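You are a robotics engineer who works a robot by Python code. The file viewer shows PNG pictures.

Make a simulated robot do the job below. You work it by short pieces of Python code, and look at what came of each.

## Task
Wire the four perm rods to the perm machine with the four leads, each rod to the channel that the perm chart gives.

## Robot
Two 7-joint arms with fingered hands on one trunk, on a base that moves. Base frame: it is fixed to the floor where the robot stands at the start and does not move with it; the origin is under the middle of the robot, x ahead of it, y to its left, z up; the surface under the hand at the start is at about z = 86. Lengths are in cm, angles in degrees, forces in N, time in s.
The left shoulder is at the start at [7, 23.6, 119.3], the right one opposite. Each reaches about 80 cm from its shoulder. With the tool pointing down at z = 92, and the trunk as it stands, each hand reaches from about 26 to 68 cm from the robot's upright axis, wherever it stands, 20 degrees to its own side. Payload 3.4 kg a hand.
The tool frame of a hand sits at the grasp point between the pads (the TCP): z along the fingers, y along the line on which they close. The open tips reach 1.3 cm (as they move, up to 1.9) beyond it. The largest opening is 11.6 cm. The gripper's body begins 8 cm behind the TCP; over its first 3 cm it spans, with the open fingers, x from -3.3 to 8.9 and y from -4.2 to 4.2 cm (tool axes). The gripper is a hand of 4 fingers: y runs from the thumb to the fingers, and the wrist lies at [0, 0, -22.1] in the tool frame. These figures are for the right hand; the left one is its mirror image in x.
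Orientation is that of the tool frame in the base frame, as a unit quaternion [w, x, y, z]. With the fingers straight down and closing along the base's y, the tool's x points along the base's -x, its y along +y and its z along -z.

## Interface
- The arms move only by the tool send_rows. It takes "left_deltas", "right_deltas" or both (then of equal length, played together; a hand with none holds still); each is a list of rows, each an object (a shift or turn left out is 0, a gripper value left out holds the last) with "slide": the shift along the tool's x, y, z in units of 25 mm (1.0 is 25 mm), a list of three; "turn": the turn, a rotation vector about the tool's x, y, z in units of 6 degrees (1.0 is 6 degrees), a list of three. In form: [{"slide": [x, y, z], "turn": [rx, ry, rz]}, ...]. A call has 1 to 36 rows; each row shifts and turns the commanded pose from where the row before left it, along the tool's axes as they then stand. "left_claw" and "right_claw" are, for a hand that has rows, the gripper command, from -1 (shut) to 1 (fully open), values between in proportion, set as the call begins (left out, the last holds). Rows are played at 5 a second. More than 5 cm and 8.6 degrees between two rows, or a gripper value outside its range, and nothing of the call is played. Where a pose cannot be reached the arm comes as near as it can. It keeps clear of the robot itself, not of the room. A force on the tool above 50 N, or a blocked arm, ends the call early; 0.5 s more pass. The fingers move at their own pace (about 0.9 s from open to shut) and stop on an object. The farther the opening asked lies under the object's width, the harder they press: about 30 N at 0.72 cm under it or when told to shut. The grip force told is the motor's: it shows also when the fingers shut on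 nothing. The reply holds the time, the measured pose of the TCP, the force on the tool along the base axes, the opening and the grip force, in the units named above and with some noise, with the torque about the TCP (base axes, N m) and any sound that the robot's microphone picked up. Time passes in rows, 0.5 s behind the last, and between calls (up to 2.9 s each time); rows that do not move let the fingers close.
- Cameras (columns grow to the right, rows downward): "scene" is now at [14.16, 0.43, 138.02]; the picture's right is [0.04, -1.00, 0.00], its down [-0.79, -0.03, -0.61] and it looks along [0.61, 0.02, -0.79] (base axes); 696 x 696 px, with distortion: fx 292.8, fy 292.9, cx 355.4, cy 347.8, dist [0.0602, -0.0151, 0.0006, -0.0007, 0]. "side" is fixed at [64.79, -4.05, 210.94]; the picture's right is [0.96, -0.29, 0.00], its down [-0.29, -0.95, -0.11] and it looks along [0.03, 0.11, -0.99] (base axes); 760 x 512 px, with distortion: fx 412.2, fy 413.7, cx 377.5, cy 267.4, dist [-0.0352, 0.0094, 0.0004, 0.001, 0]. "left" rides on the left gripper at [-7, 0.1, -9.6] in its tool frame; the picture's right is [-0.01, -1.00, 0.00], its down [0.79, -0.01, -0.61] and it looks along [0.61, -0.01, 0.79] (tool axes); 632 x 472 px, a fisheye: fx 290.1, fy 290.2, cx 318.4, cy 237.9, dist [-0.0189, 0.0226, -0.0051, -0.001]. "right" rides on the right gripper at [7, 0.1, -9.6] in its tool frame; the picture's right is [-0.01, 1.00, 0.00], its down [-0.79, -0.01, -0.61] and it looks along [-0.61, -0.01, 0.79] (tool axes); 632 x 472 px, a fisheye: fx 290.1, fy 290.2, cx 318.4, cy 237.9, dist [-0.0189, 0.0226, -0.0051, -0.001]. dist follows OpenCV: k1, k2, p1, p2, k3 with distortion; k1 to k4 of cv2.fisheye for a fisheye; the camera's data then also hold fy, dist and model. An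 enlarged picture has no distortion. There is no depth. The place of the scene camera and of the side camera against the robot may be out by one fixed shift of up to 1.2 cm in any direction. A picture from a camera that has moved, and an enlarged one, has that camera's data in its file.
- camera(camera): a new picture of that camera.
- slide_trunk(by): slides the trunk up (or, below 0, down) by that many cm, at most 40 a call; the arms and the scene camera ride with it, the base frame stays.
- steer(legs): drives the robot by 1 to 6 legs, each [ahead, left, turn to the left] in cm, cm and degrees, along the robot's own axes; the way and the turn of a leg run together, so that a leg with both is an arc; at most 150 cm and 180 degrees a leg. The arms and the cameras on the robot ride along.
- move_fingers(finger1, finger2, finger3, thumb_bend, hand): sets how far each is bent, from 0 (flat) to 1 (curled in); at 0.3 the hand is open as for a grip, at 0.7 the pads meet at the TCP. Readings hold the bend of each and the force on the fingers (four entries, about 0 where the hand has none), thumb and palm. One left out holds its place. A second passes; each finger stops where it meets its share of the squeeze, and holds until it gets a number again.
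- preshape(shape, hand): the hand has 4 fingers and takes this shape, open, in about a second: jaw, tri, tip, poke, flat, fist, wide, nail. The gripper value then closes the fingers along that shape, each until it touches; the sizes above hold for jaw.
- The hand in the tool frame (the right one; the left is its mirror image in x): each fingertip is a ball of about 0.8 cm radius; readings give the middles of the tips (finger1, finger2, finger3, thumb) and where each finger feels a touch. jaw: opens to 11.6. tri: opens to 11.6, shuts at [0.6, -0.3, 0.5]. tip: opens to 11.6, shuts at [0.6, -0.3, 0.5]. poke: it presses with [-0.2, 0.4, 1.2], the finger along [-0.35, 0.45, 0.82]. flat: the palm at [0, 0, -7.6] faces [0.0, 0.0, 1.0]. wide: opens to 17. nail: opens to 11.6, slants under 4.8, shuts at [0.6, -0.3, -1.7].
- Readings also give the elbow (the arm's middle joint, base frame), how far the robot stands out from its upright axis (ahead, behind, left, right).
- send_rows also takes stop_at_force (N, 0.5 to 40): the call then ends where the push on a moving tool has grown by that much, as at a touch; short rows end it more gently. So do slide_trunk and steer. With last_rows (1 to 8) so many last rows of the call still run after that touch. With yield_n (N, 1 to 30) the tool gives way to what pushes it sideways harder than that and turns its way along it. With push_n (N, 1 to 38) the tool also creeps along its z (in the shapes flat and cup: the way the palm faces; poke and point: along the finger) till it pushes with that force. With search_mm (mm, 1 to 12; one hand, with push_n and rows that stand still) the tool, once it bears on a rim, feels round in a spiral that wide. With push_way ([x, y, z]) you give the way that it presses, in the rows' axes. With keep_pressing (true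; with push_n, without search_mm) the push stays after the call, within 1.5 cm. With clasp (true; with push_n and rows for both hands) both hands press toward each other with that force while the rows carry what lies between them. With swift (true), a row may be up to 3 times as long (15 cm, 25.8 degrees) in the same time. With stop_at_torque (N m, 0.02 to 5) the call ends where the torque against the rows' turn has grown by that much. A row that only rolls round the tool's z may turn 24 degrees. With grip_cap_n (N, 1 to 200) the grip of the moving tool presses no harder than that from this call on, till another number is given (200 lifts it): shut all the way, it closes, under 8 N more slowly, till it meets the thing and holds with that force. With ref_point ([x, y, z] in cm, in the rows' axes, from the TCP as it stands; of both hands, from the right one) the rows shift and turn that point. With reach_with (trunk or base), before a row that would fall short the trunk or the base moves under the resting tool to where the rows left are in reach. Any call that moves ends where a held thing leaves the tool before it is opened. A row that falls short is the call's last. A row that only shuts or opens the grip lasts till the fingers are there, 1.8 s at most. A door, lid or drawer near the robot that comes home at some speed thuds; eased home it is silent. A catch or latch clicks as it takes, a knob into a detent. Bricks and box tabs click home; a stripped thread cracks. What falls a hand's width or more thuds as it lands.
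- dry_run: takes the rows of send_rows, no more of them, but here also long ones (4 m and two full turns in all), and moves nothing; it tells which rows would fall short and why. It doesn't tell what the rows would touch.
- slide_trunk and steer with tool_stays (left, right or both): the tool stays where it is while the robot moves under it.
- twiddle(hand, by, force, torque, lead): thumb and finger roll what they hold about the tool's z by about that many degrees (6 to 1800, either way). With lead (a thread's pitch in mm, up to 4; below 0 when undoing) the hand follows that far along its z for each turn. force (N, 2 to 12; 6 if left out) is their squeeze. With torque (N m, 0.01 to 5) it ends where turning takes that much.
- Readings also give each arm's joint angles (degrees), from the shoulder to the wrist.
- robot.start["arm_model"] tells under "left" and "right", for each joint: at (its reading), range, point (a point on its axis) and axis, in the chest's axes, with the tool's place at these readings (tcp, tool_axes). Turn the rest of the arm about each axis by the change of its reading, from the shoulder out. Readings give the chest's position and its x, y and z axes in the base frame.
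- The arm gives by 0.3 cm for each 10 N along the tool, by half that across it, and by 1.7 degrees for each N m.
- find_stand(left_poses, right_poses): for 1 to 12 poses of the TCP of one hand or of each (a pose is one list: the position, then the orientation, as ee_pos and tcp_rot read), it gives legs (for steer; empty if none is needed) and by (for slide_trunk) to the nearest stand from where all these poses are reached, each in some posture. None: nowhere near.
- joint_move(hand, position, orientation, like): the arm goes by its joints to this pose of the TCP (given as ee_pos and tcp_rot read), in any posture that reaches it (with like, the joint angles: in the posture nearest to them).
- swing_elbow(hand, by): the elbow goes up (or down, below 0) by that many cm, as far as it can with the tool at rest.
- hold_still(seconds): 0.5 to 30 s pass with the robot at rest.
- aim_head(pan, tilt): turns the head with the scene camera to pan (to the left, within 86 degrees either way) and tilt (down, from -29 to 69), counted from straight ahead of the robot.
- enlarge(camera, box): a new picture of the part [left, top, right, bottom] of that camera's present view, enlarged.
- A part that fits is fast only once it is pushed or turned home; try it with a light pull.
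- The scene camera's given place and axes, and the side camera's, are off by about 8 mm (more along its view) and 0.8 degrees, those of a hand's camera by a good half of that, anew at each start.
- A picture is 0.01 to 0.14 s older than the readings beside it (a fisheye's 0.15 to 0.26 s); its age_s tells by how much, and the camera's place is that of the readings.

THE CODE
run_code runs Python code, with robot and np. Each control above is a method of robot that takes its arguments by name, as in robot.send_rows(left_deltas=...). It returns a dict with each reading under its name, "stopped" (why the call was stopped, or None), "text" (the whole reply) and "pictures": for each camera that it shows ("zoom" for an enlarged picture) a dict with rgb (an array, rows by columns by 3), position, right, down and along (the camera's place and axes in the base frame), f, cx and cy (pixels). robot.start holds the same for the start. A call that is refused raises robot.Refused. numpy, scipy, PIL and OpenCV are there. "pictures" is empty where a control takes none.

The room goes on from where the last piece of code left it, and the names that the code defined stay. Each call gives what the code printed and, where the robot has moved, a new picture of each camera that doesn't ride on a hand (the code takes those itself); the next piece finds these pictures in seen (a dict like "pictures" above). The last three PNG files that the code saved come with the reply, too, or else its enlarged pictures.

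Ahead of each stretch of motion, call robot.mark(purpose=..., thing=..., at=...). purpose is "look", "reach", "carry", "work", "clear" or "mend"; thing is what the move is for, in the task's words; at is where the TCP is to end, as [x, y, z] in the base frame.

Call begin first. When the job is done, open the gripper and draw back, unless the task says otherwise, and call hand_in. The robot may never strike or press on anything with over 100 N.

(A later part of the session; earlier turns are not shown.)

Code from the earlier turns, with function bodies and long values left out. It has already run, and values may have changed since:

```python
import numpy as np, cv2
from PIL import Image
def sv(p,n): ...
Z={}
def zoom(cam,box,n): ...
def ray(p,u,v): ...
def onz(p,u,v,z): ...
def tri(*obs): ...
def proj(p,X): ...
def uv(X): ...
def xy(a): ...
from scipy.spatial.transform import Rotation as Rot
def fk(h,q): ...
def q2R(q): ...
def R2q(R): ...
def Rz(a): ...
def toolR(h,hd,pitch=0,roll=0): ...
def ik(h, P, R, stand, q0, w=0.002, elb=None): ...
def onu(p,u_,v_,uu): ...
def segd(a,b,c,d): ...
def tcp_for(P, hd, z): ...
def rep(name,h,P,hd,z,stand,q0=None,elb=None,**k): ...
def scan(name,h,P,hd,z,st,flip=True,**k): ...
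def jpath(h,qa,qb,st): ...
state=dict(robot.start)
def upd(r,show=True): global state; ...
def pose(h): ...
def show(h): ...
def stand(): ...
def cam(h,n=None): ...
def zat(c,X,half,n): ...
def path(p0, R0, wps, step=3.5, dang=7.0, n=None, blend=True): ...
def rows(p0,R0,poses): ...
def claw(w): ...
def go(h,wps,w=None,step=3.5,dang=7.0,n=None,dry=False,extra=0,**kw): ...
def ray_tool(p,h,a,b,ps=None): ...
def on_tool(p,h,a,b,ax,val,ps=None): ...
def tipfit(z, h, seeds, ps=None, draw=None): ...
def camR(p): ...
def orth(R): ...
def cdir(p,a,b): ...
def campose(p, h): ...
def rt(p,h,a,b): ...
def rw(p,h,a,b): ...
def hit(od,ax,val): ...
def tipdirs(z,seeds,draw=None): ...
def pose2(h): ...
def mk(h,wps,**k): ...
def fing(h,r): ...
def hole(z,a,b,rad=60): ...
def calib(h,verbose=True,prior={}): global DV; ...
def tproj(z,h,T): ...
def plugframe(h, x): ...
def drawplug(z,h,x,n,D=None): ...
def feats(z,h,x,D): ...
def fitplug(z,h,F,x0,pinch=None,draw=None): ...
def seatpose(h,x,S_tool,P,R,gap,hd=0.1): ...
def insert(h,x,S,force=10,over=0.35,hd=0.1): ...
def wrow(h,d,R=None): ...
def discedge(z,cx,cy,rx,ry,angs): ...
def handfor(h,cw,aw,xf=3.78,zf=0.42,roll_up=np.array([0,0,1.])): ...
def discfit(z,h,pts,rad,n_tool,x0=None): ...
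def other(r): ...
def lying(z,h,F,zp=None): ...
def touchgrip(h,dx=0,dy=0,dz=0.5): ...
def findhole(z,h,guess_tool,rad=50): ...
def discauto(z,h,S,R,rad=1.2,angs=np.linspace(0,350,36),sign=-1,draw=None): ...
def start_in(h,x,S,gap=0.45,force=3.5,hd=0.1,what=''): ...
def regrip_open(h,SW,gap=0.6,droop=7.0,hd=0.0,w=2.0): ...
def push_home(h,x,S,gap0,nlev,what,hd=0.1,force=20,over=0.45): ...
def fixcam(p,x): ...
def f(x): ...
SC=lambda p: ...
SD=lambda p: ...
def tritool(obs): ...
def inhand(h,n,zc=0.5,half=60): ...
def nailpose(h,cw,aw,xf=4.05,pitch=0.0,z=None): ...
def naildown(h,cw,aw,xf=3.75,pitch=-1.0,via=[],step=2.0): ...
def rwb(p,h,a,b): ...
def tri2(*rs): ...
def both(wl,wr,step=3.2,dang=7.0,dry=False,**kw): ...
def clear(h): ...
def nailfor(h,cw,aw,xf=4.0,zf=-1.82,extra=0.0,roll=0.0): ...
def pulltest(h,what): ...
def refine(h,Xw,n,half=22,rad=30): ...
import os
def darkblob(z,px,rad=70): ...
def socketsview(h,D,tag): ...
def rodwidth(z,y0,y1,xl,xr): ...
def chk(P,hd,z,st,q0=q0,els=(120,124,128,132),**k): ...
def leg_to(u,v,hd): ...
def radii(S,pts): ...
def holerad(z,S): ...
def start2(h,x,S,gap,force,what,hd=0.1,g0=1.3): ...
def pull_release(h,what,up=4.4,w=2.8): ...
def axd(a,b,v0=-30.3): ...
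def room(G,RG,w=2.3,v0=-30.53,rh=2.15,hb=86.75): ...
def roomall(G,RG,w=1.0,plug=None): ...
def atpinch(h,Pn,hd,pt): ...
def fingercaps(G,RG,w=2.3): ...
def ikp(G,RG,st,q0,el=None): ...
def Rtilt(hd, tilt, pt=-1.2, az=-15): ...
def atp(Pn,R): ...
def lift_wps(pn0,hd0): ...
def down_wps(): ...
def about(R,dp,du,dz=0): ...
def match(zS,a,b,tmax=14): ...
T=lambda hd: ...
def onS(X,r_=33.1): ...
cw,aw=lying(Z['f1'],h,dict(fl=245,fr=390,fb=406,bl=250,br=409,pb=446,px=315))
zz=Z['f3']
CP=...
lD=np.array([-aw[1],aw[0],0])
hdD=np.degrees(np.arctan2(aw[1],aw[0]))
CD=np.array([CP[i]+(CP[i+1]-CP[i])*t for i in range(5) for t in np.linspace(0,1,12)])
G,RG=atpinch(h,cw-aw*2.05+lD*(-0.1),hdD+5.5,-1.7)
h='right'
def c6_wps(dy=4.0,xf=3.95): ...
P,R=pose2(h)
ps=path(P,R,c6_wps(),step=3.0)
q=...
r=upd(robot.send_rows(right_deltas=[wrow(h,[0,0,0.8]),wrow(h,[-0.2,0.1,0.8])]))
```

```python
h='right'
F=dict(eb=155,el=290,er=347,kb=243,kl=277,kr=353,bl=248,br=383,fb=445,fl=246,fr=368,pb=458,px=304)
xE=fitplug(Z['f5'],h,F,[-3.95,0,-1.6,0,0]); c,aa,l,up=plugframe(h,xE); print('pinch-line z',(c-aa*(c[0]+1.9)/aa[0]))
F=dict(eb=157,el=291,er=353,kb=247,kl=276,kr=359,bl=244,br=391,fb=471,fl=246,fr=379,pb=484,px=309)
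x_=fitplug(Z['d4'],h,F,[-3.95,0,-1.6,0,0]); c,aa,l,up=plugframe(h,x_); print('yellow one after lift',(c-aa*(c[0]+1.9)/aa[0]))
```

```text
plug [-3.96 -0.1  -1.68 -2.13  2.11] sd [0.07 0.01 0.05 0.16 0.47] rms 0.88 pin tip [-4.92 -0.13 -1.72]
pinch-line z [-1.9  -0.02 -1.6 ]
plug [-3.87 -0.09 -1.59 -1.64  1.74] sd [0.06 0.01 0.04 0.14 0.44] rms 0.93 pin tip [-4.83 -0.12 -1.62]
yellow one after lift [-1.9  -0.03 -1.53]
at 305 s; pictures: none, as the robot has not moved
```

```python
h='right'
P,R=pose2(h); wps=c6_wps(dy=2.1,xf=3.96)
ps=path(P,R,wps[:5],step=3.2)[:-2]
ps+=path(*ps[-1],wps[5:],step=2.4,n=9); print(len(ps))
r=upd(robot.send_rows(right_deltas=rows(P,R,ps)+[{},{},{}])); show(h); fing(h,r); other(r); print(pose2(h)[0],clear(h))
p=cam(h,'f6'); z=inhand(h,'f7',zc=-1.6,half=75)
zs=zoom('side',[290,190,440,340],'s22')
```

```text
27
t 311.8 stopped: None
right tcp [59.74  5.93 90.39] hd 2.5 pitch 0.6 z [-0.02  0.71 -0.71] F [ 0.44  0.07 -0.6 ] w 0.24 grip 8.3 q [  51.   10. -101.   74.   56.  -21.   -4.] elbow [ 58. -37. 120.]
[[1.9, 0.59, -1.82], [-1.92, 1.23, -1.94], [-1.92, -1.29, -1.8], [1.9, -0.48, -1.85]] [0.1, 5.6, 5.6, 0.0, 0.1, 0.0] ['right_touch: [-, [-1.76, 0.59, -1.61], [-1.93, -0.79, -1.59], -]']
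[]
[59.73  6.01 90.26] 8.8
at 312 s; pictures: scene, side, f6.png, f7.png, s22.png
```

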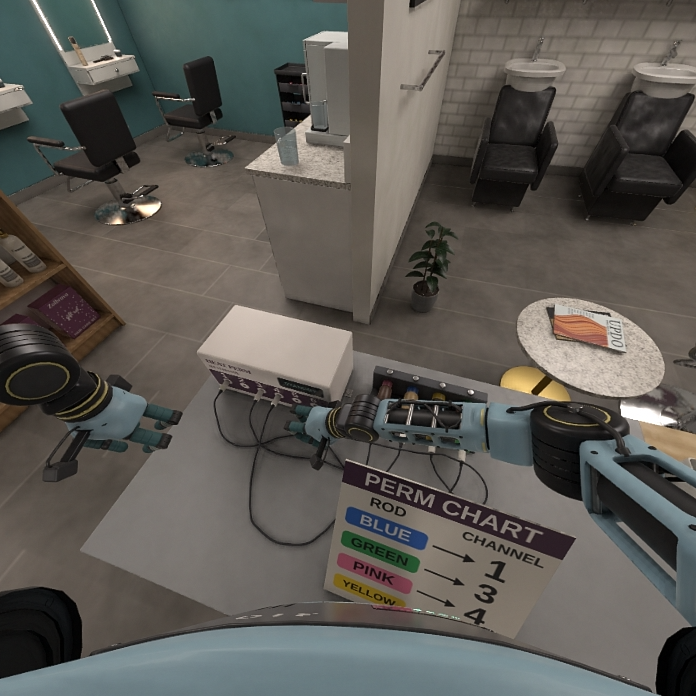

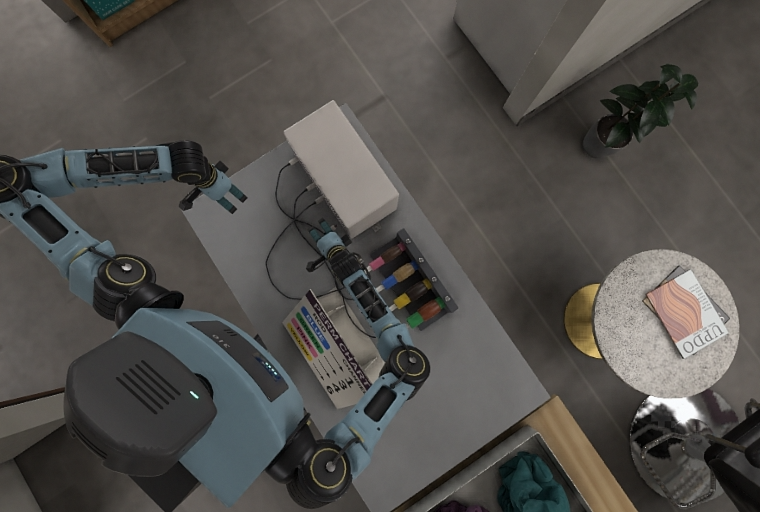

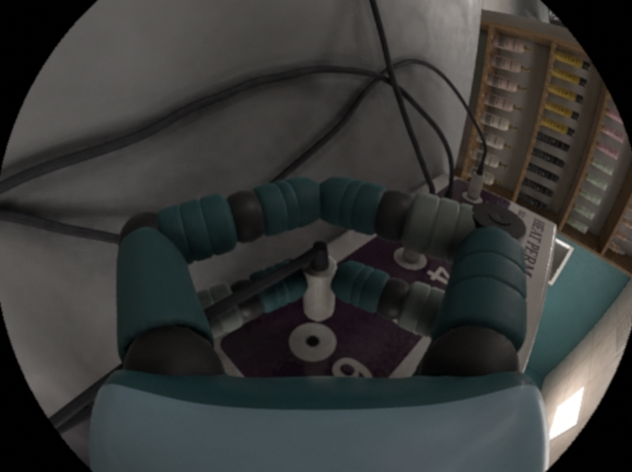

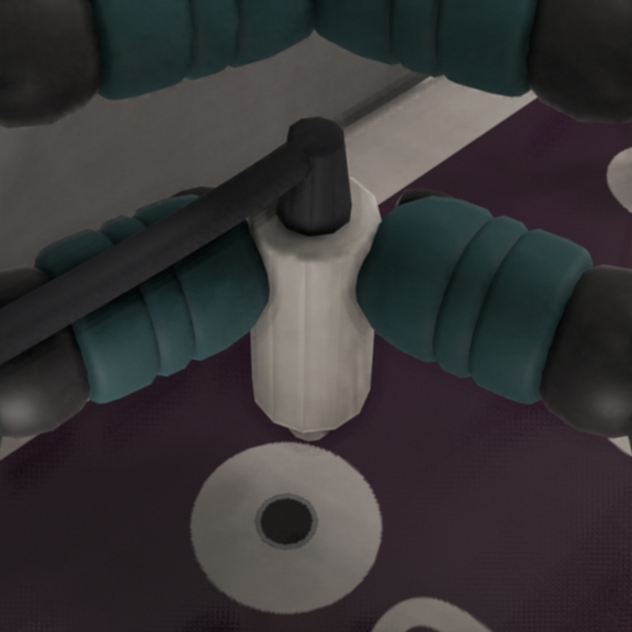

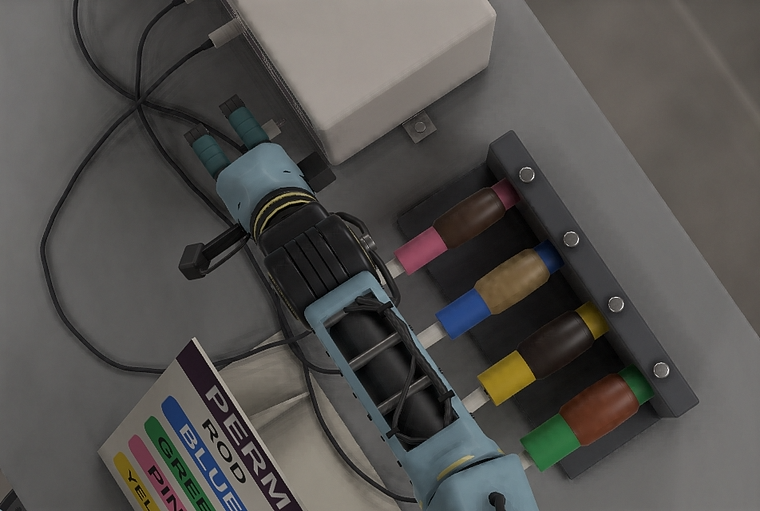

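```python
h='right'
z=Z['f7']; P,R=z['ps']
F=dict(el=287,er=345,kb=236,kl=278,kr=352,br=382,fb=433,fl=252,fr=374,pb=441,px=310)
xE=fitplug(z,h,F,[-3.95,0,-1.6,0,0],draw='f8.png'); c,aa,l,up=plugframe(h,xE); print('pinch-line z',(c-aa*(c[0]+1.9)/aa[0]),'pin tip',P+R@(c+aa*0.96),'axis',R@aa)
S0=R.T@(hit(rw(z,h,287,522),0,65.8)-P)
S1,er=discauto(z,h,S0,R,rad=1.2,draw='f9.png'); print(S0,P+R@S0,'| disc',S1,er,P+R@S1)
ring=[(255,522),(319,522),(287,493),(287,550)]; print(radii(S0,ring),radii(S1,ring))
G,RG=seatpose(h,xE,S1,P,R,0,0.1); print('seat',G,RG[:,2])
for n_,X in dict(block=(-4.9,1.15,-9.6),block2=(-4.9,1.15,-11.5),palmL=(-3.3,4.2,-8),palmL2=(-3.3,4.2,-11),knL=(-2.95,6.1,-4.7)).items(): print(n_,(G+RG@np.array(X)).round(2))
zS=SD(Z['s22']); print('machine corner',uv(onz(zS,330,166,102)),uv(onz(zS,335,166,87)))
```

```text
plug [-3.9  -0.03 -1.53 -0.75 -0.48] sd [0.08 0.01 0.06 0.16 0.51] rms 0.83 pin tip [-4.86 -0.05 -1.52]
pinch-line z [-1.9  -0.01 -1.55] pin tip [64.62  5.12 91.35] axis [ 1.    0.04 -0.  ]
[-6.02 -0.36 -1.99] [65.8   4.62 91.48] | disc [-6.09 -0.37 -1.94] 0.009 [65.87  4.65 91.43]
[0.4  0.4  0.42 0.38] [0.39 0.41 0.41 0.39]
seat [61.98  5.74 90.32] [ 0.01  0.71 -0.71]
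block [66.79 -0.22 97.99]
block2 [66.78 -1.56 99.34]
palmL [65.16  3.06 98.99]
palmL2 [ 65.14   0.94 101.11]
knL [64.81  6.74 98.  ]
machine corner [ 65.15  -2.3  102.  ] [66.15  0.29 87.  ]
at 312 s; pictures: f8.png, f9.png
```

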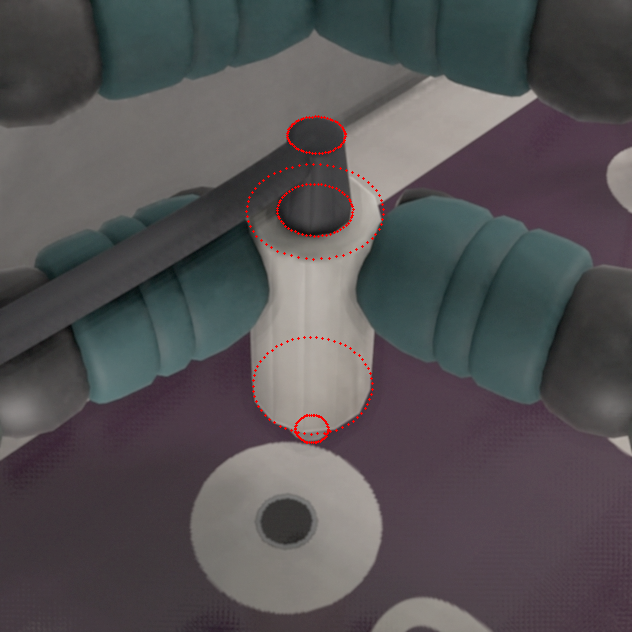

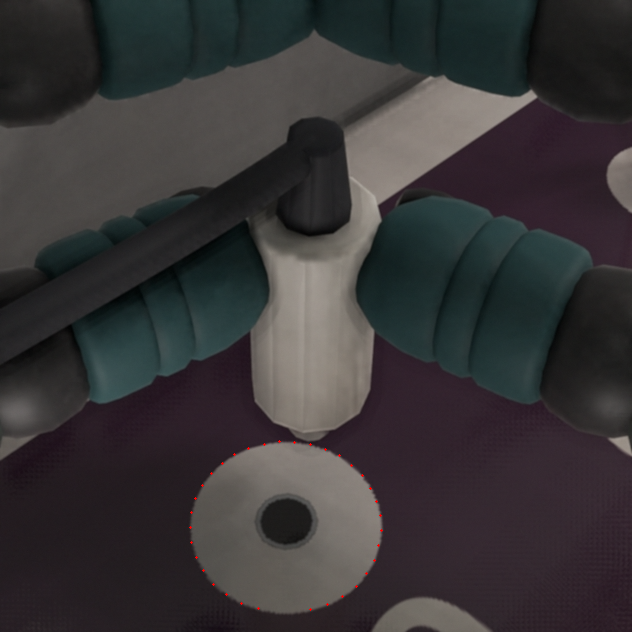

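```python
zs=zoom('side',[335,205,375,245],'s23'); zS=SD(zs); P,R=Z['f7']['ps']
im=np.clip(zs['rgb'].astype(float)*1.6,0,255).astype(np.uint8).copy()
for X in [(-4.9,1.15,-9.6),(-4.9,1.15,-11.5),(-4.9,-1.15,-9.6),(-4.9,-1.15,-11.5),(-3.3,1.15,-9.6)]:
    a,b=proj(zS,xy(P+R@np.array(X))); cv2.circle(im,(int(a),int(b)),3,(255,0,0),-1)
for X in [(65.85,0.3,102),(65.85,0.3,98),(65.85,0.3,87),(70,0.3,98),(70,0.3,87),(70,0.3,102)]:
    a,b=proj(zS,xy(X)); cv2.circle(im,(int(a),int(b)),3,(0,255,0),-1)
Image.fromarray(im).save('s23.png')
```

```text
at 312 s; pictures: s23.png
```

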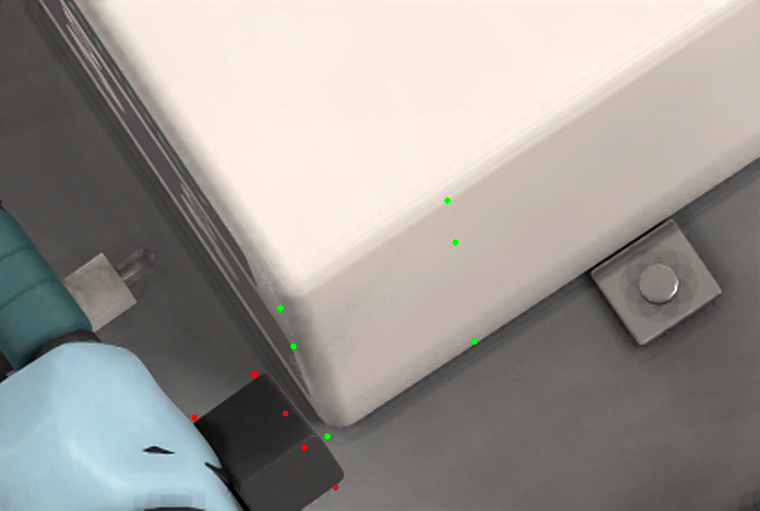

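```python
h='right'
P,R=pose2(h); S=(S0+2*S1)/3; xb=xE.copy(); xb[4]+=1.0; Sx=P+R@S; Rx=Rot.from_rotvec([np.radians(2),0,0]).as_matrix()
def seat6(gap):
    G,RG=seatpose(h,xb,S,P,R,gap,0.1); return Sx+Rx@(G-Sx),Rx@RG
a=seat6(1.35); b=seat6(0.68)
robot.mark(purpose='work',thing='lead D plug into channel 6',at=xy(seat6(0)[0]).tolist())
ps=path(P,R,[a],n=3)+[(a[0]+(b[0]-a[0])*k/3,b[1]) for k in range(1,4)]
r=upd(robot.send_rows(right_deltas=rows(P,R,ps)+[{},{}],stop_at_force=2.8)); show(h); fing(h,r); other(r); print('aim',b[0],'now',pose2(h)[0])
z=inhand(h,'f10',zc=-1.6,half=75)
zz=zoom('right',[295,295,347,347],'f11')
```

```text
t 314.2 stopped: stopped in row 8 (right hand): the force on the tool changed by as much as was asked; the commanded pose now lies on the row's line, as far along as the tool got
right tcp [61.3   5.64 90.5 ] hd 0.9 pitch 0.4 z [-0.01  0.73 -0.68] F [-1.62  0.18  0.  ] w 0.21 grip 7.8 q [  52.   12. -101.   74.   60.  -17.   -6.] elbow [ 58. -37. 121.]
[[1.9, 0.59, -1.82], [-1.92, 1.23, -1.94], [-1.88, -1.2, -1.75], [1.9, -0.48, -1.85]] [0.0, 5.4, 5.4, 0.0, 0.1, 0.0] ['right_touch: [-, [-1.88, 0.56, -1.71], [-1.85, -0.65, -1.54], -]']
["stopped in row 8 (right hand): the force on the tool changed by as much as was asked; the commanded pose now lies on the row's line, as far along as the tool got"]
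aim [61.25  5.71 90.42] now [61.31  5.68 90.41]
at 314 s; pictures: scene, side, f10.png, f11.png
```

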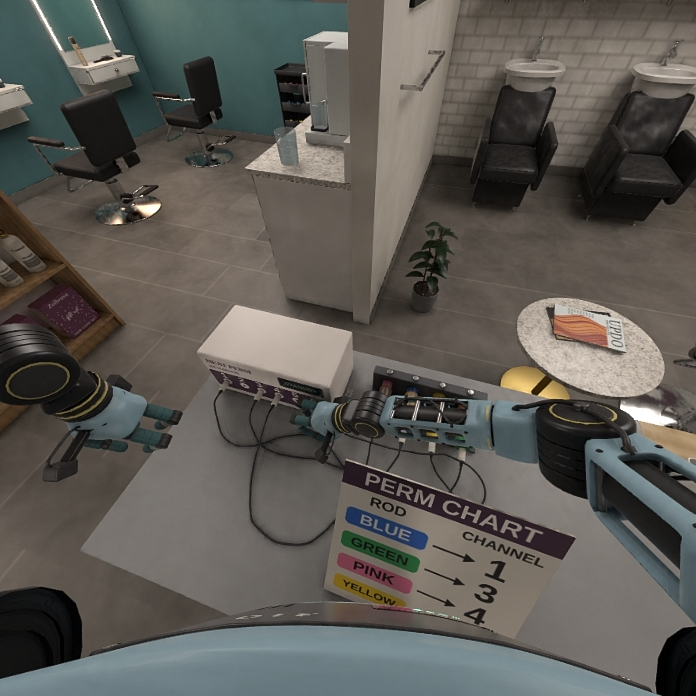

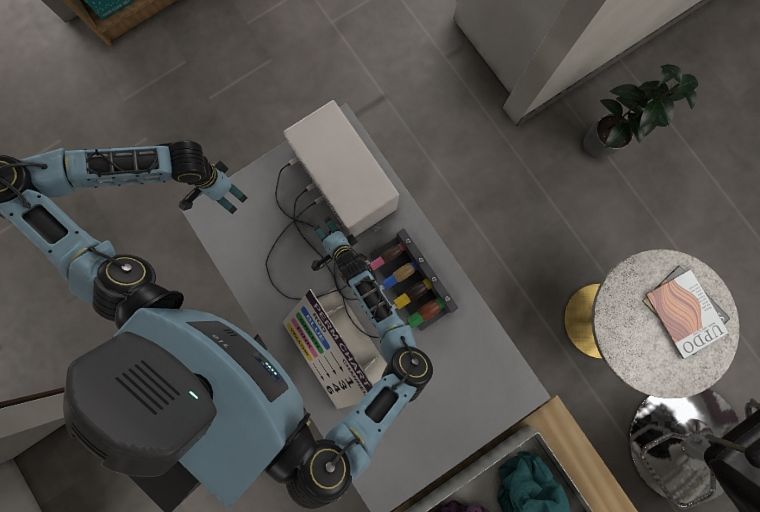

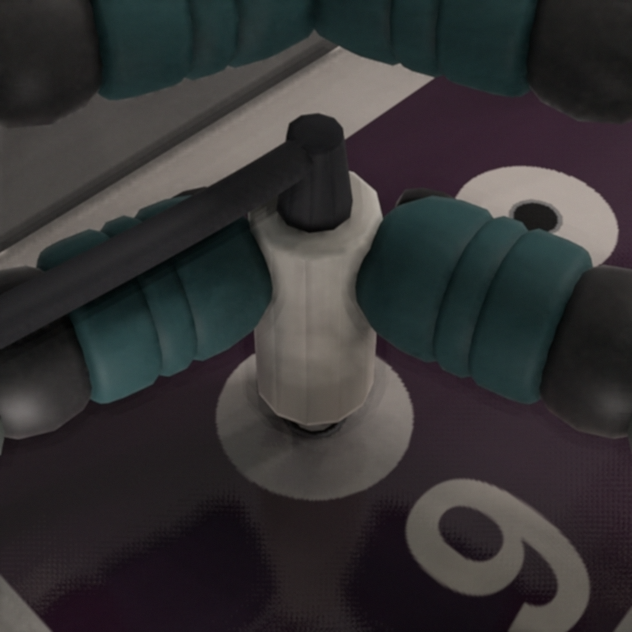

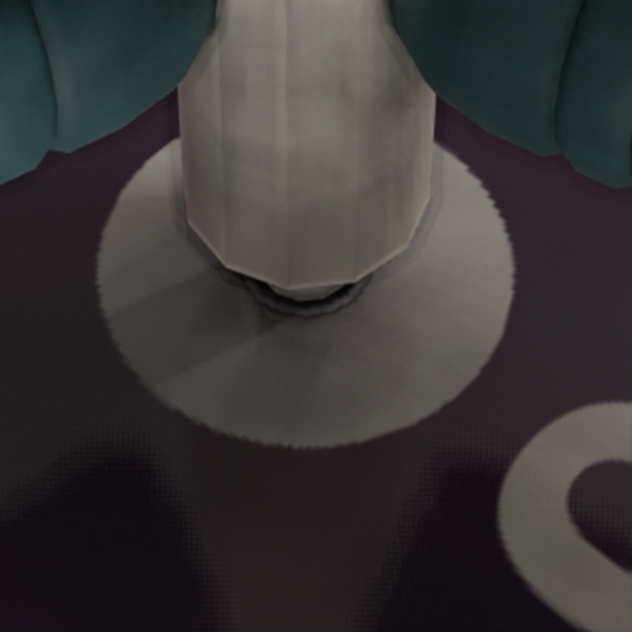

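```python
h='right'
z=Z['f10']; P,R=z['ps']
F=dict(el=287,er=344,kb=232,kl=278,kr=353,br=382,fb=426,fl=257,fr=377,pb=431,px=317)
x2=fitplug(z,h,F,[-3.9,0,-1.5,0,0]); c,aa,l,up=plugframe(h,x2); print('pinch-line z',(c-aa*(c[0]+1.9)/aa[0]),'front',P+R@c,'axis',(R@aa).round(3))
pts=[(217,418),(413,418),(230,460),(270,490),(315,499),(360,490),(398,460),(228,378),(402,378)]
S_,er=discfit(z,h,pts,1.2,R.T@np.array([1.,0,0]),x0=np.array([-4.5,0,-1.6])); print('socket',S_,er,P+R@S_,'front in tool',c, 'socket axis in tool',R.T@np.array([1.,0,0]))
```

```text
plug [-3.91  0.02 -1.4   0.23 -1.61] sd [0.08 0.01 0.06 0.16 0.5 ] rms 0.55 pin tip [-4.87  0.02 -1.38]
pinch-line z [-1.9   0.01 -1.46] front [65.23  4.74 91.4 ] axis [ 1.    0.04 -0.01]
socket [-4.64 -0.   -1.37] 0.014 [65.96  4.76 91.36] front in tool [-3.91  0.02 -1.4 ] socket axis in tool [-1.   -0.02 -0.01]
at 314 s; pictures: none, as the robot has not moved
```

```python
h='right'
r=upd(robot.send_rows(right_deltas=[wrow(h,[0.12,0,0]),wrow(h,[0.08,0,0])]+[wrow(h,[0.25,0,0])]*4,right_claw=-1,grip_cap_n=200,stop_at_force=18)); show(h); fing(h,r); other(r)
z=inhand(h,'f12',zc=-1.6,half=75)
```

```text
t 316.0 stopped: None
right tcp [62.15  5.7  90.46] hd 0.9 pitch 0.6 z [-0.    0.73 -0.68] F [-11.55  -1.17   2.6 ] w 0.09 grip 30.1 q [  53.   11. -103.   71.   66.  -16.  -10.] elbow [ 59. -36. 121.]
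[[1.9, 0.5, -1.9], [-1.93, 1.0, -1.88], [-1.93, -1.12, -1.92], [1.9, -0.42, -2.0]] [0.1, 23.5, 22.7, 0.0, 0.0, 0.1] ['right_touch: [-, [-1.88, 0.58, -1.69], [-1.86, -0.68, -1.73], -]']
['heard: snap']
at 316 s; pictures: scene, side, f12.png
```

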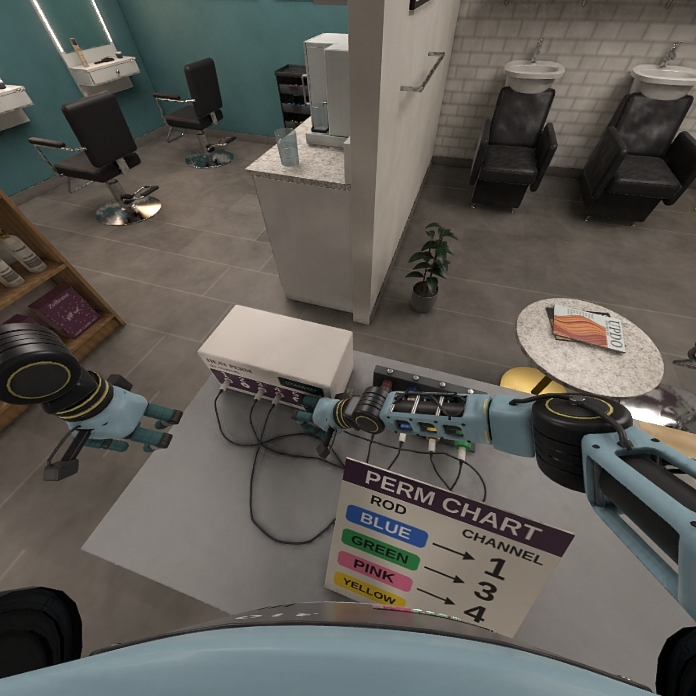

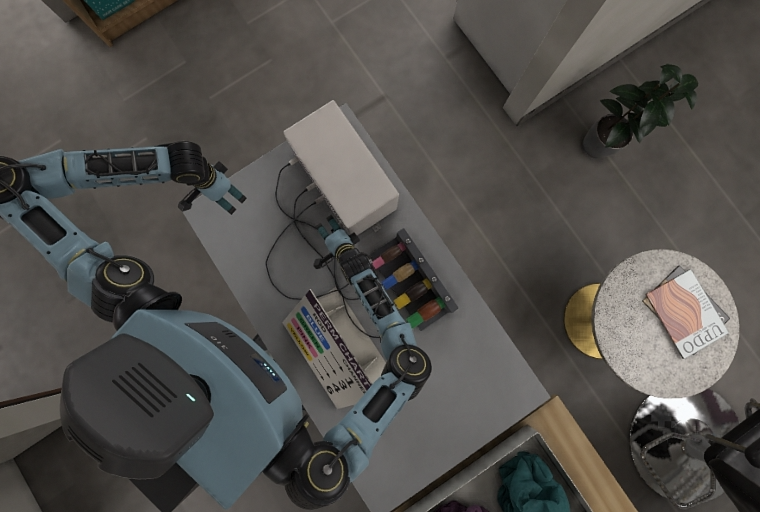

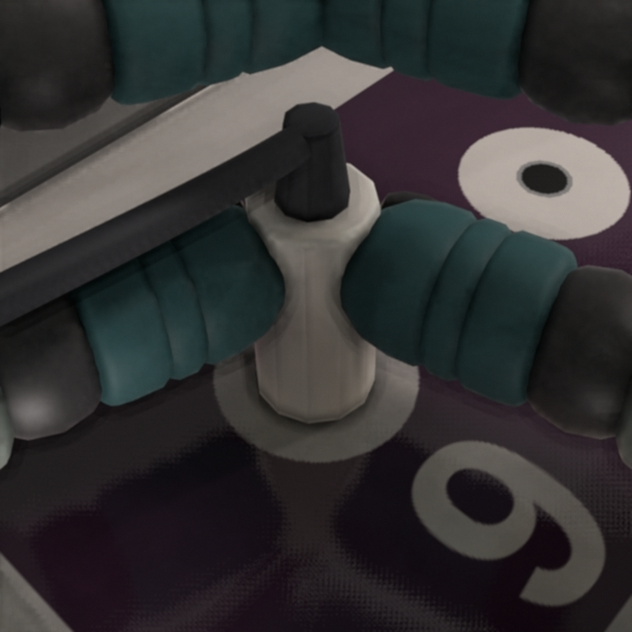

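```python
h='right'
F_=-uv(state[h+'_wrist_force'])[0]; d=(F_+6.5)/22.
robot.mark(purpose='work',thing='lead D plug in channel 6',at=state[h+'_ee_pos'])
r=upd(robot.send_rows(right_deltas=[wrow(h,[-d*0.7,0,0]),wrow(h,[-d*0.3,0,0]),{},{}])); show(h); other(r)
if uv(state[h+'_wrist_force'])[0]>1.5 and not r['stopped']:
    P,R=pose2(h); E=P+[0.0,-3.8,6.0]
    robot.mark(purpose='clear',thing='lead D plug in channel 6',at=xy(E).tolist())
    ps=path(P,R,[(P+[0,-1.6,1.7],R),(E,R)],n=6)
    r=upd(robot.send_rows(right_deltas=[wrow(h,[0.15,0,0]),{}]+rows(P,R,ps),right_claw=claw(3.2))); show(h); fing(h,r); other(r); print(clear(h))
p=cam(h,'g0')
zs=zoom('side',[290,190,440,340],'s24')
```

```text
t 317.0 stopped: None
right tcp [61.92  5.69 90.56] hd 0.9 pitch 0.4 z [-0.01  0.73 -0.68] F [3.36 1.06 0.7 ] w 0.09 grip 30.2 q [  52.   11. -102.   72.   63.  -16.   -8.] elbow [ 59. -37. 121.]
[]
t 319.0 stopped: None
right tcp [61.84  1.95 96.52] hd 1.0 pitch 0.3 z [-0.01  0.73 -0.68] F [0.66 0.11 0.1 ] w 3.18 grip 0.1 q [ 55.  24. -97.  92.  55. -25.   0.] elbow [ 60. -43. 122.]
[[1.86, 2.38, -1.66], [-1.96, 2.35, -1.67], [-1.87, -2.42, -1.69], [1.93, -2.41, -1.69]] [0.0, 0.1, 0.0, 0.0, 0.0, 0.1] []
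[]
11.3
at 319 s; pictures: scene, side, g0.png, s24.png
```

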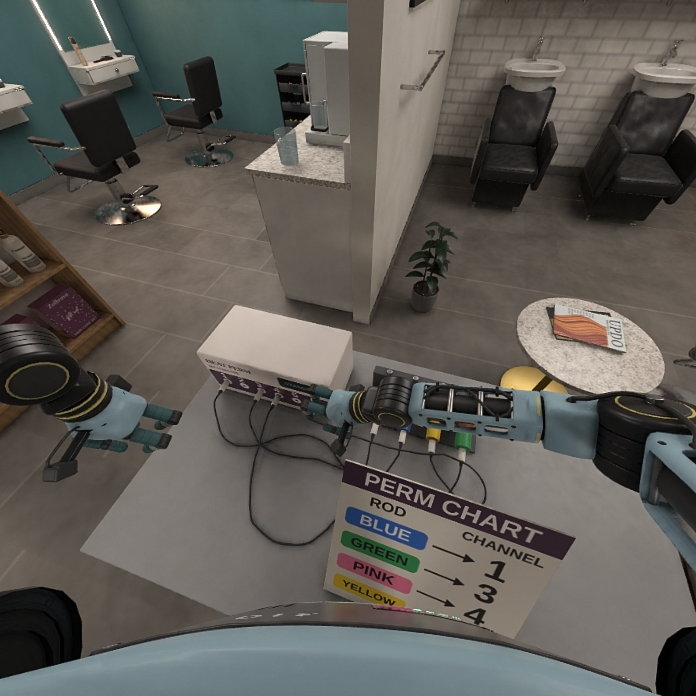

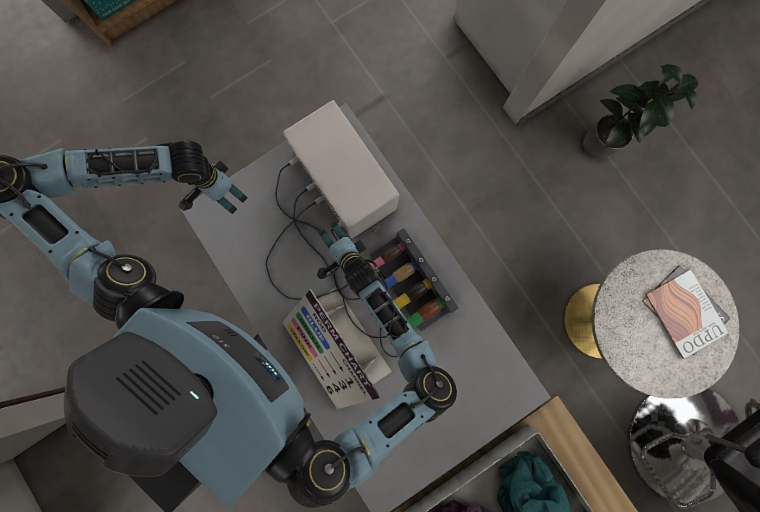

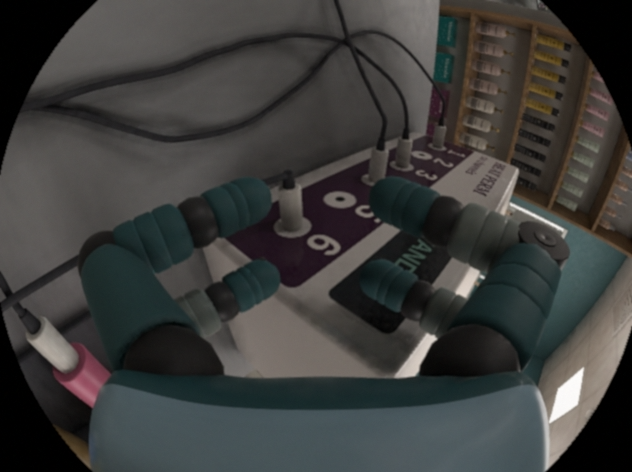

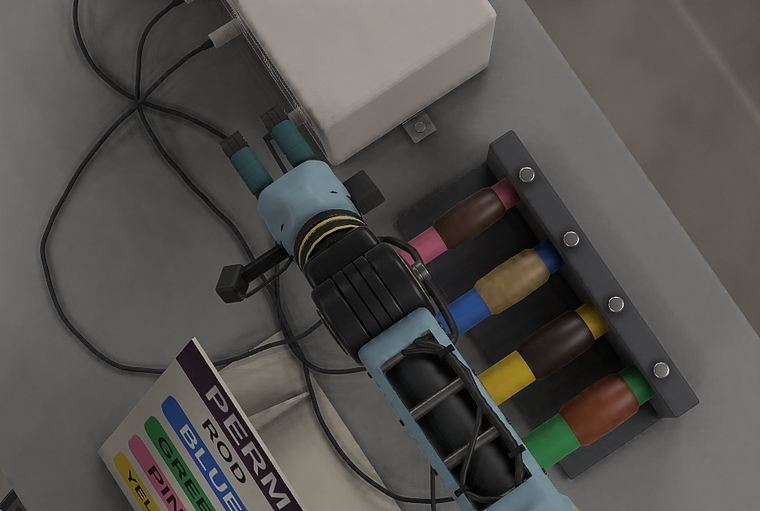

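```python
h='right'
P,R=pose2(h)
wps=[(P+[0,-2.5,6.5],R),(np.array([64,-16,109.0]),toolR(h,0,roll=28)),(np.array([66,-34,111.0]),toolR(h,0,roll=8)),(np.array([67,-52,111.0]),toolR(h,-5))]
robot.mark(purpose='clear',thing='hands away from the wired rods and machine',at=xy(wps[-1][0]).tolist())
r=go(h,wps,w=9.0,step=3.6); print(clear(h))
z1=zoom('scene',[195,345,345,445],'v1')
z2=zoom('side',[255,140,460,385],'v2')
z3=zoom('scene',[355,375,495,515],'v3')
```

```text
t 324.0 stopped: None
right tcp [ 66.85 -52.   110.86] hd -4.9 pitch -0.1 z [-0.  0. -1.] F [ 0.62  0.33 -1.1 ] w 9.1 grip 0.0 q [ 78. 104. -88. 125.  87. -80. -49.] elbow [ 41. -67. 139.]
["right joints allow a turn about the tool's z of: [220.0, -120.0]"]
28.2
at 324 s; pictures: scene, side, v1.png, v2.png, v3.png
```

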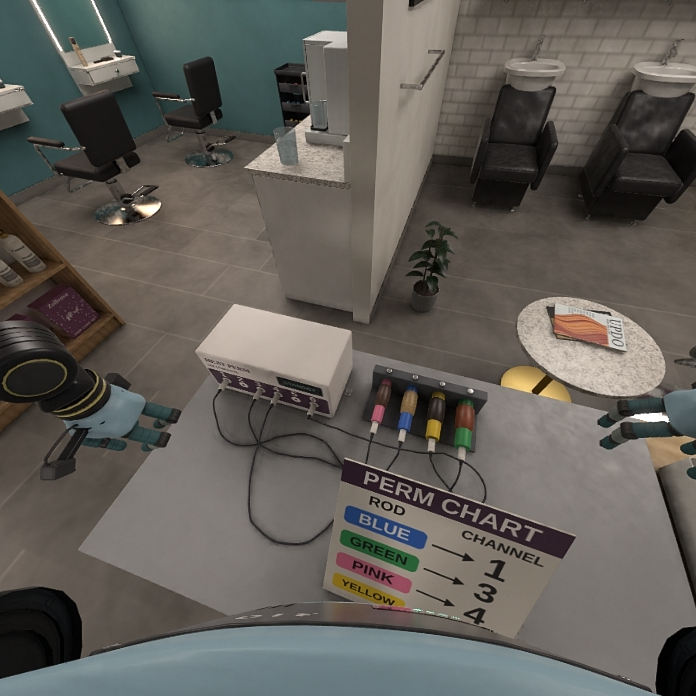

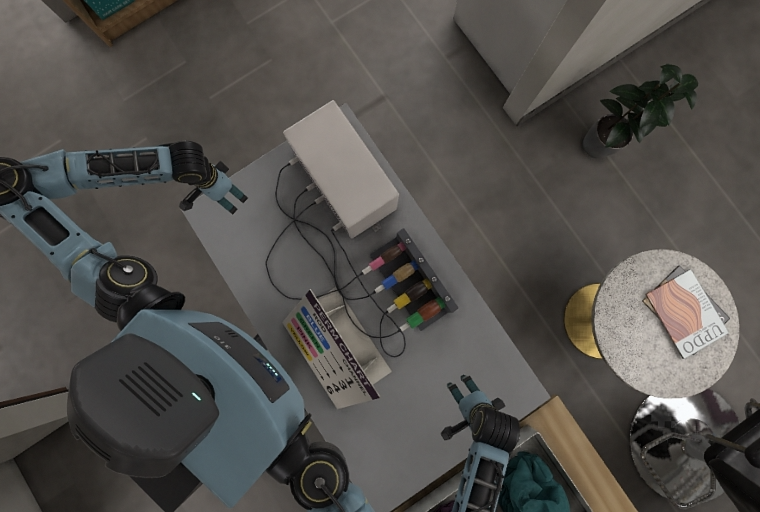

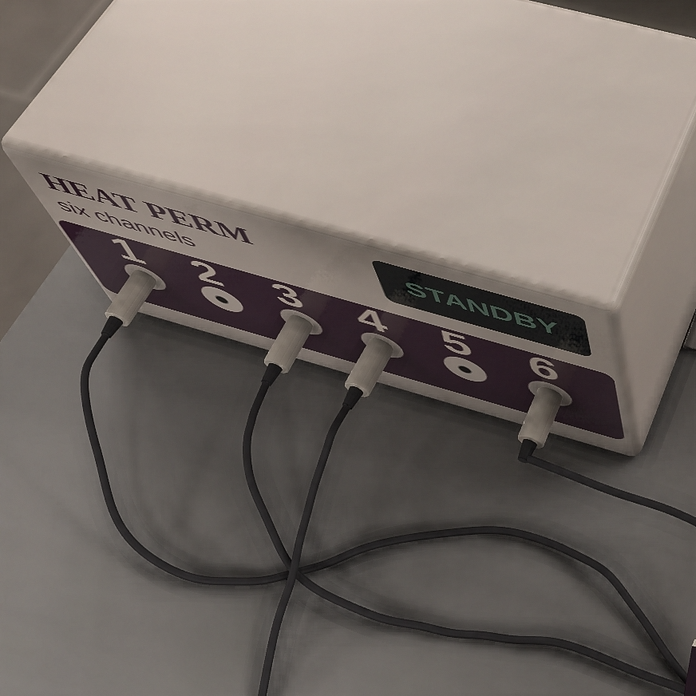

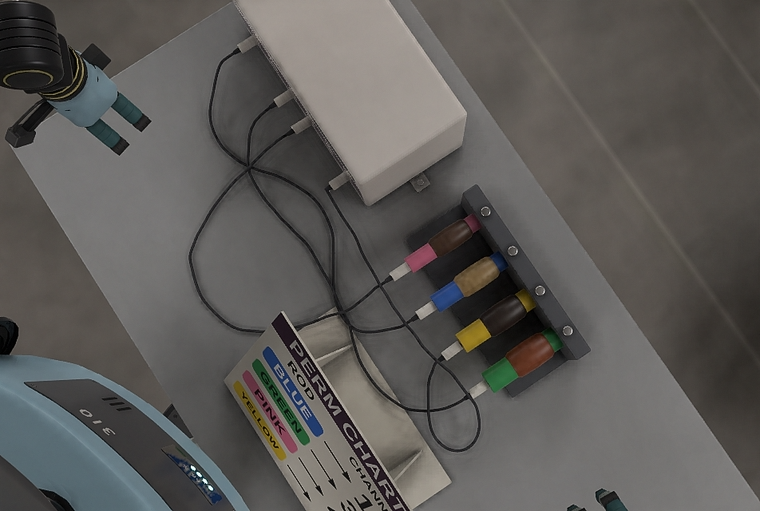

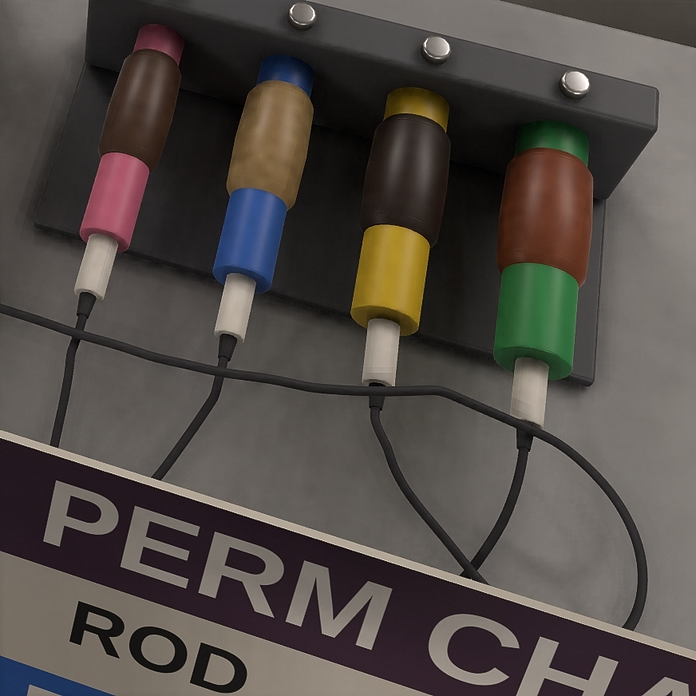

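```python
ims=[]
for c_,box in [('side',[280,200,316,236]),('side',[322,272,362,312]),('scene',[245,425,281,461]),('scene',[318,440,354,476])]:
    z=zoom(c_,box,'tmp'); im=z['rgb']; H_,W_=im.shape[:2]; m=min(H_,W_); im=im[(H_-m)//2:(H_+m)//2,(W_-m)//2:(W_+m)//2]
    ims.append(cv2.resize(np.clip(im.astype(float)*1.9,0,255).astype(np.uint8),(480,480)))
os.remove('tmp.png')
Image.fromarray(np.vstack([np.hstack(ims[:2]),np.hstack(ims[2:])])).save('v4.png')
z=zoom('side',[278,148,358,240],'v5')
s0=robot.start['pictures']['side']['rgb']; s1=robot.camera(camera='side')['pictures']['side']['rgb']
Image.fromarray(cv2.resize(np.hstack([s0[90:430,255:560],s1[90:430,255:560]]),None,fx=2,fy=2,interpolation=cv2.INTER_CUBIC)).save('v6.png')
```

```text
at 324 s; pictures: v4.png, v5.png, v6.png
```

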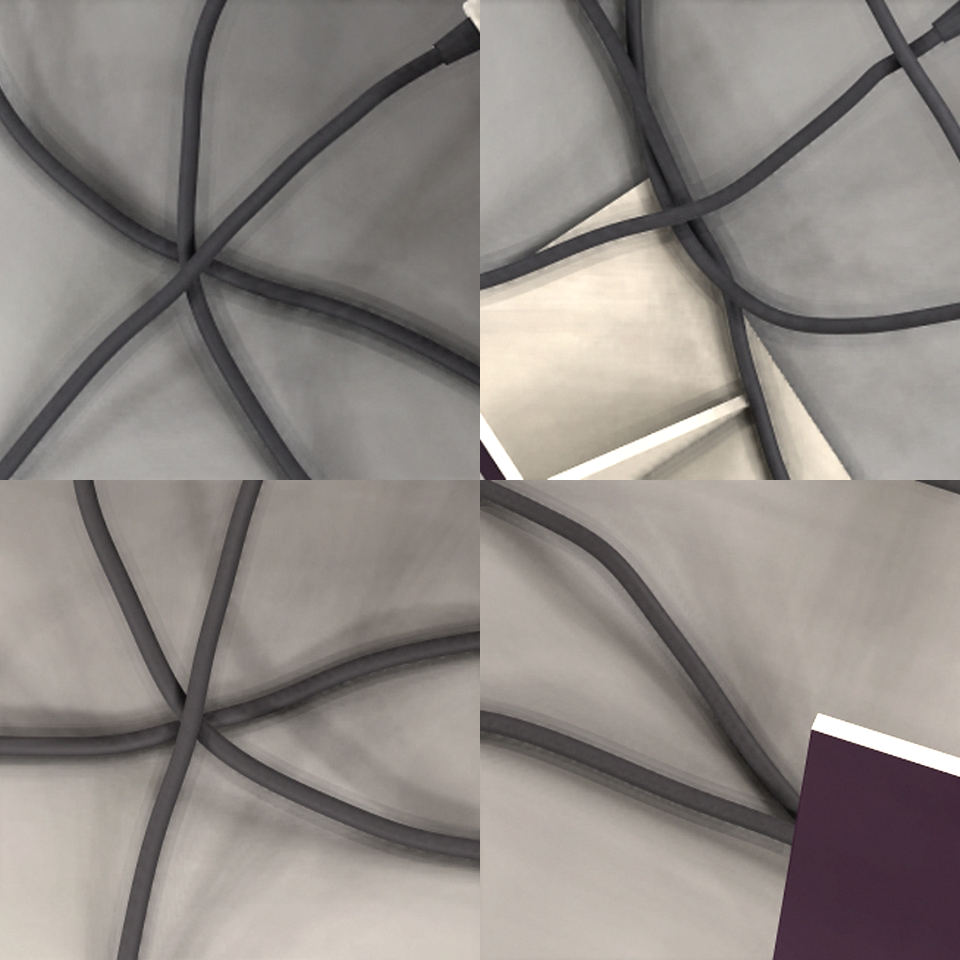

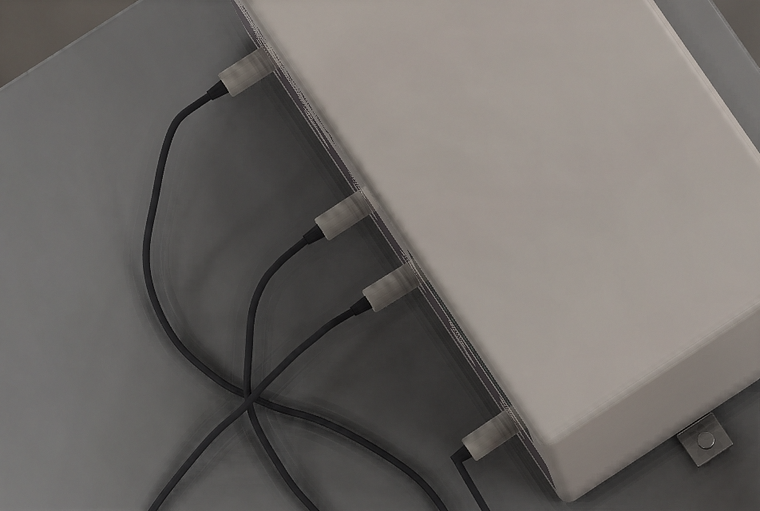

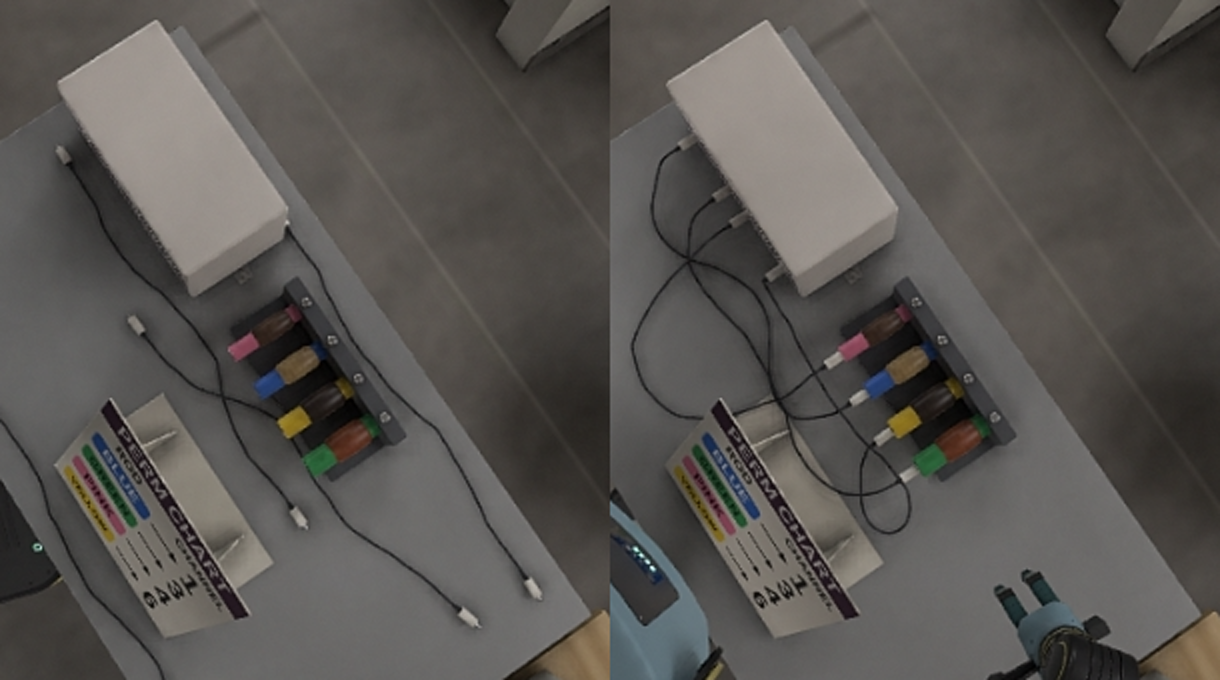

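```python
robot.mark(purpose='clear',thing='left hand open at the end',at=state['left_ee_pos'])
r=upd(robot.send_rows(left_deltas=[{},{},{}],left_claw=claw(9.0))); show('left'); show('right'); other(r)
z=zoom('side',[255,140,460,385],'v7')
```

```text
t 326.2 stopped: None
left tcp [ 44.92  23.71 108.06] hd 15.2 pitch 0.1 z [ 0. -0. -1.] F [ 0.08 -0.76 -0.9 ] w 8.82 grip 0.0 q [ 44. 101. -63. 134.  82. -71. -53.] elbow [ 17.  32. 141.]
right tcp [ 66.88 -52.01 110.82] hd -4.9 pitch -0.1 z [-0.  0. -1.] F [-0.6   0.08  0.1 ] w 9.1 grip 0.0 q [ 78. 104. -89. 124.  87. -80. -49.] elbow [ 41. -67. 139.]
[]
at 326 s; pictures: scene, side, v7.png
```

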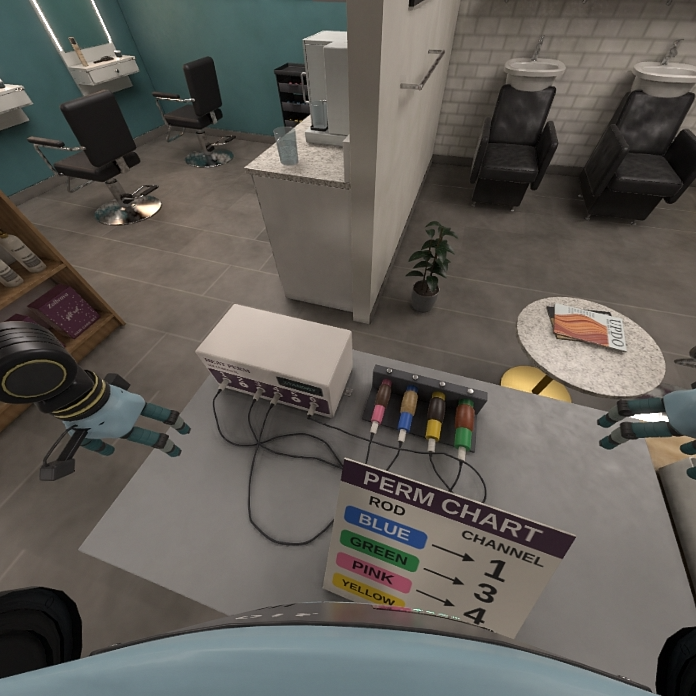

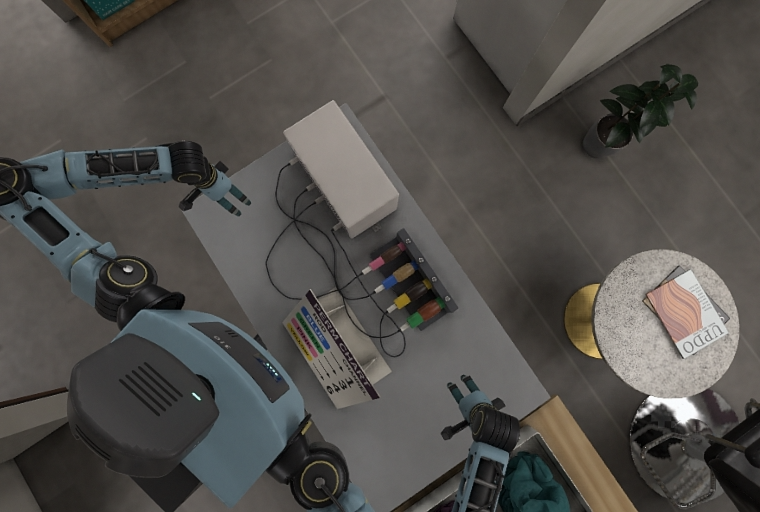

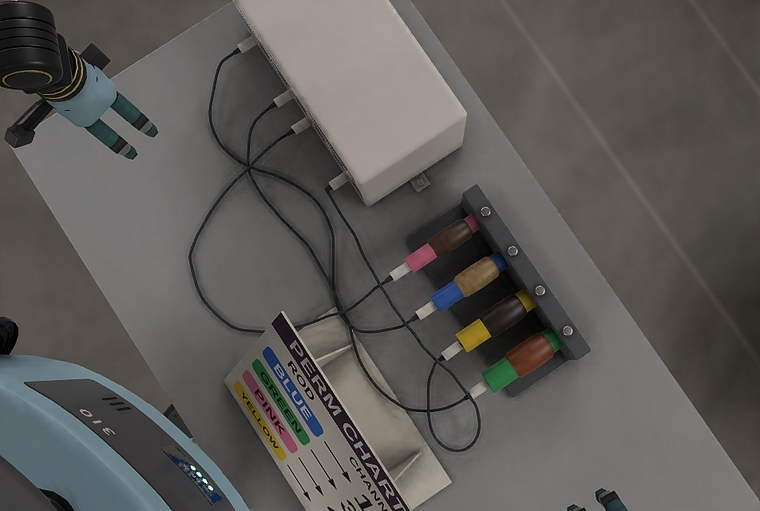

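Request:
hand_in()

```text
Handed in.
```

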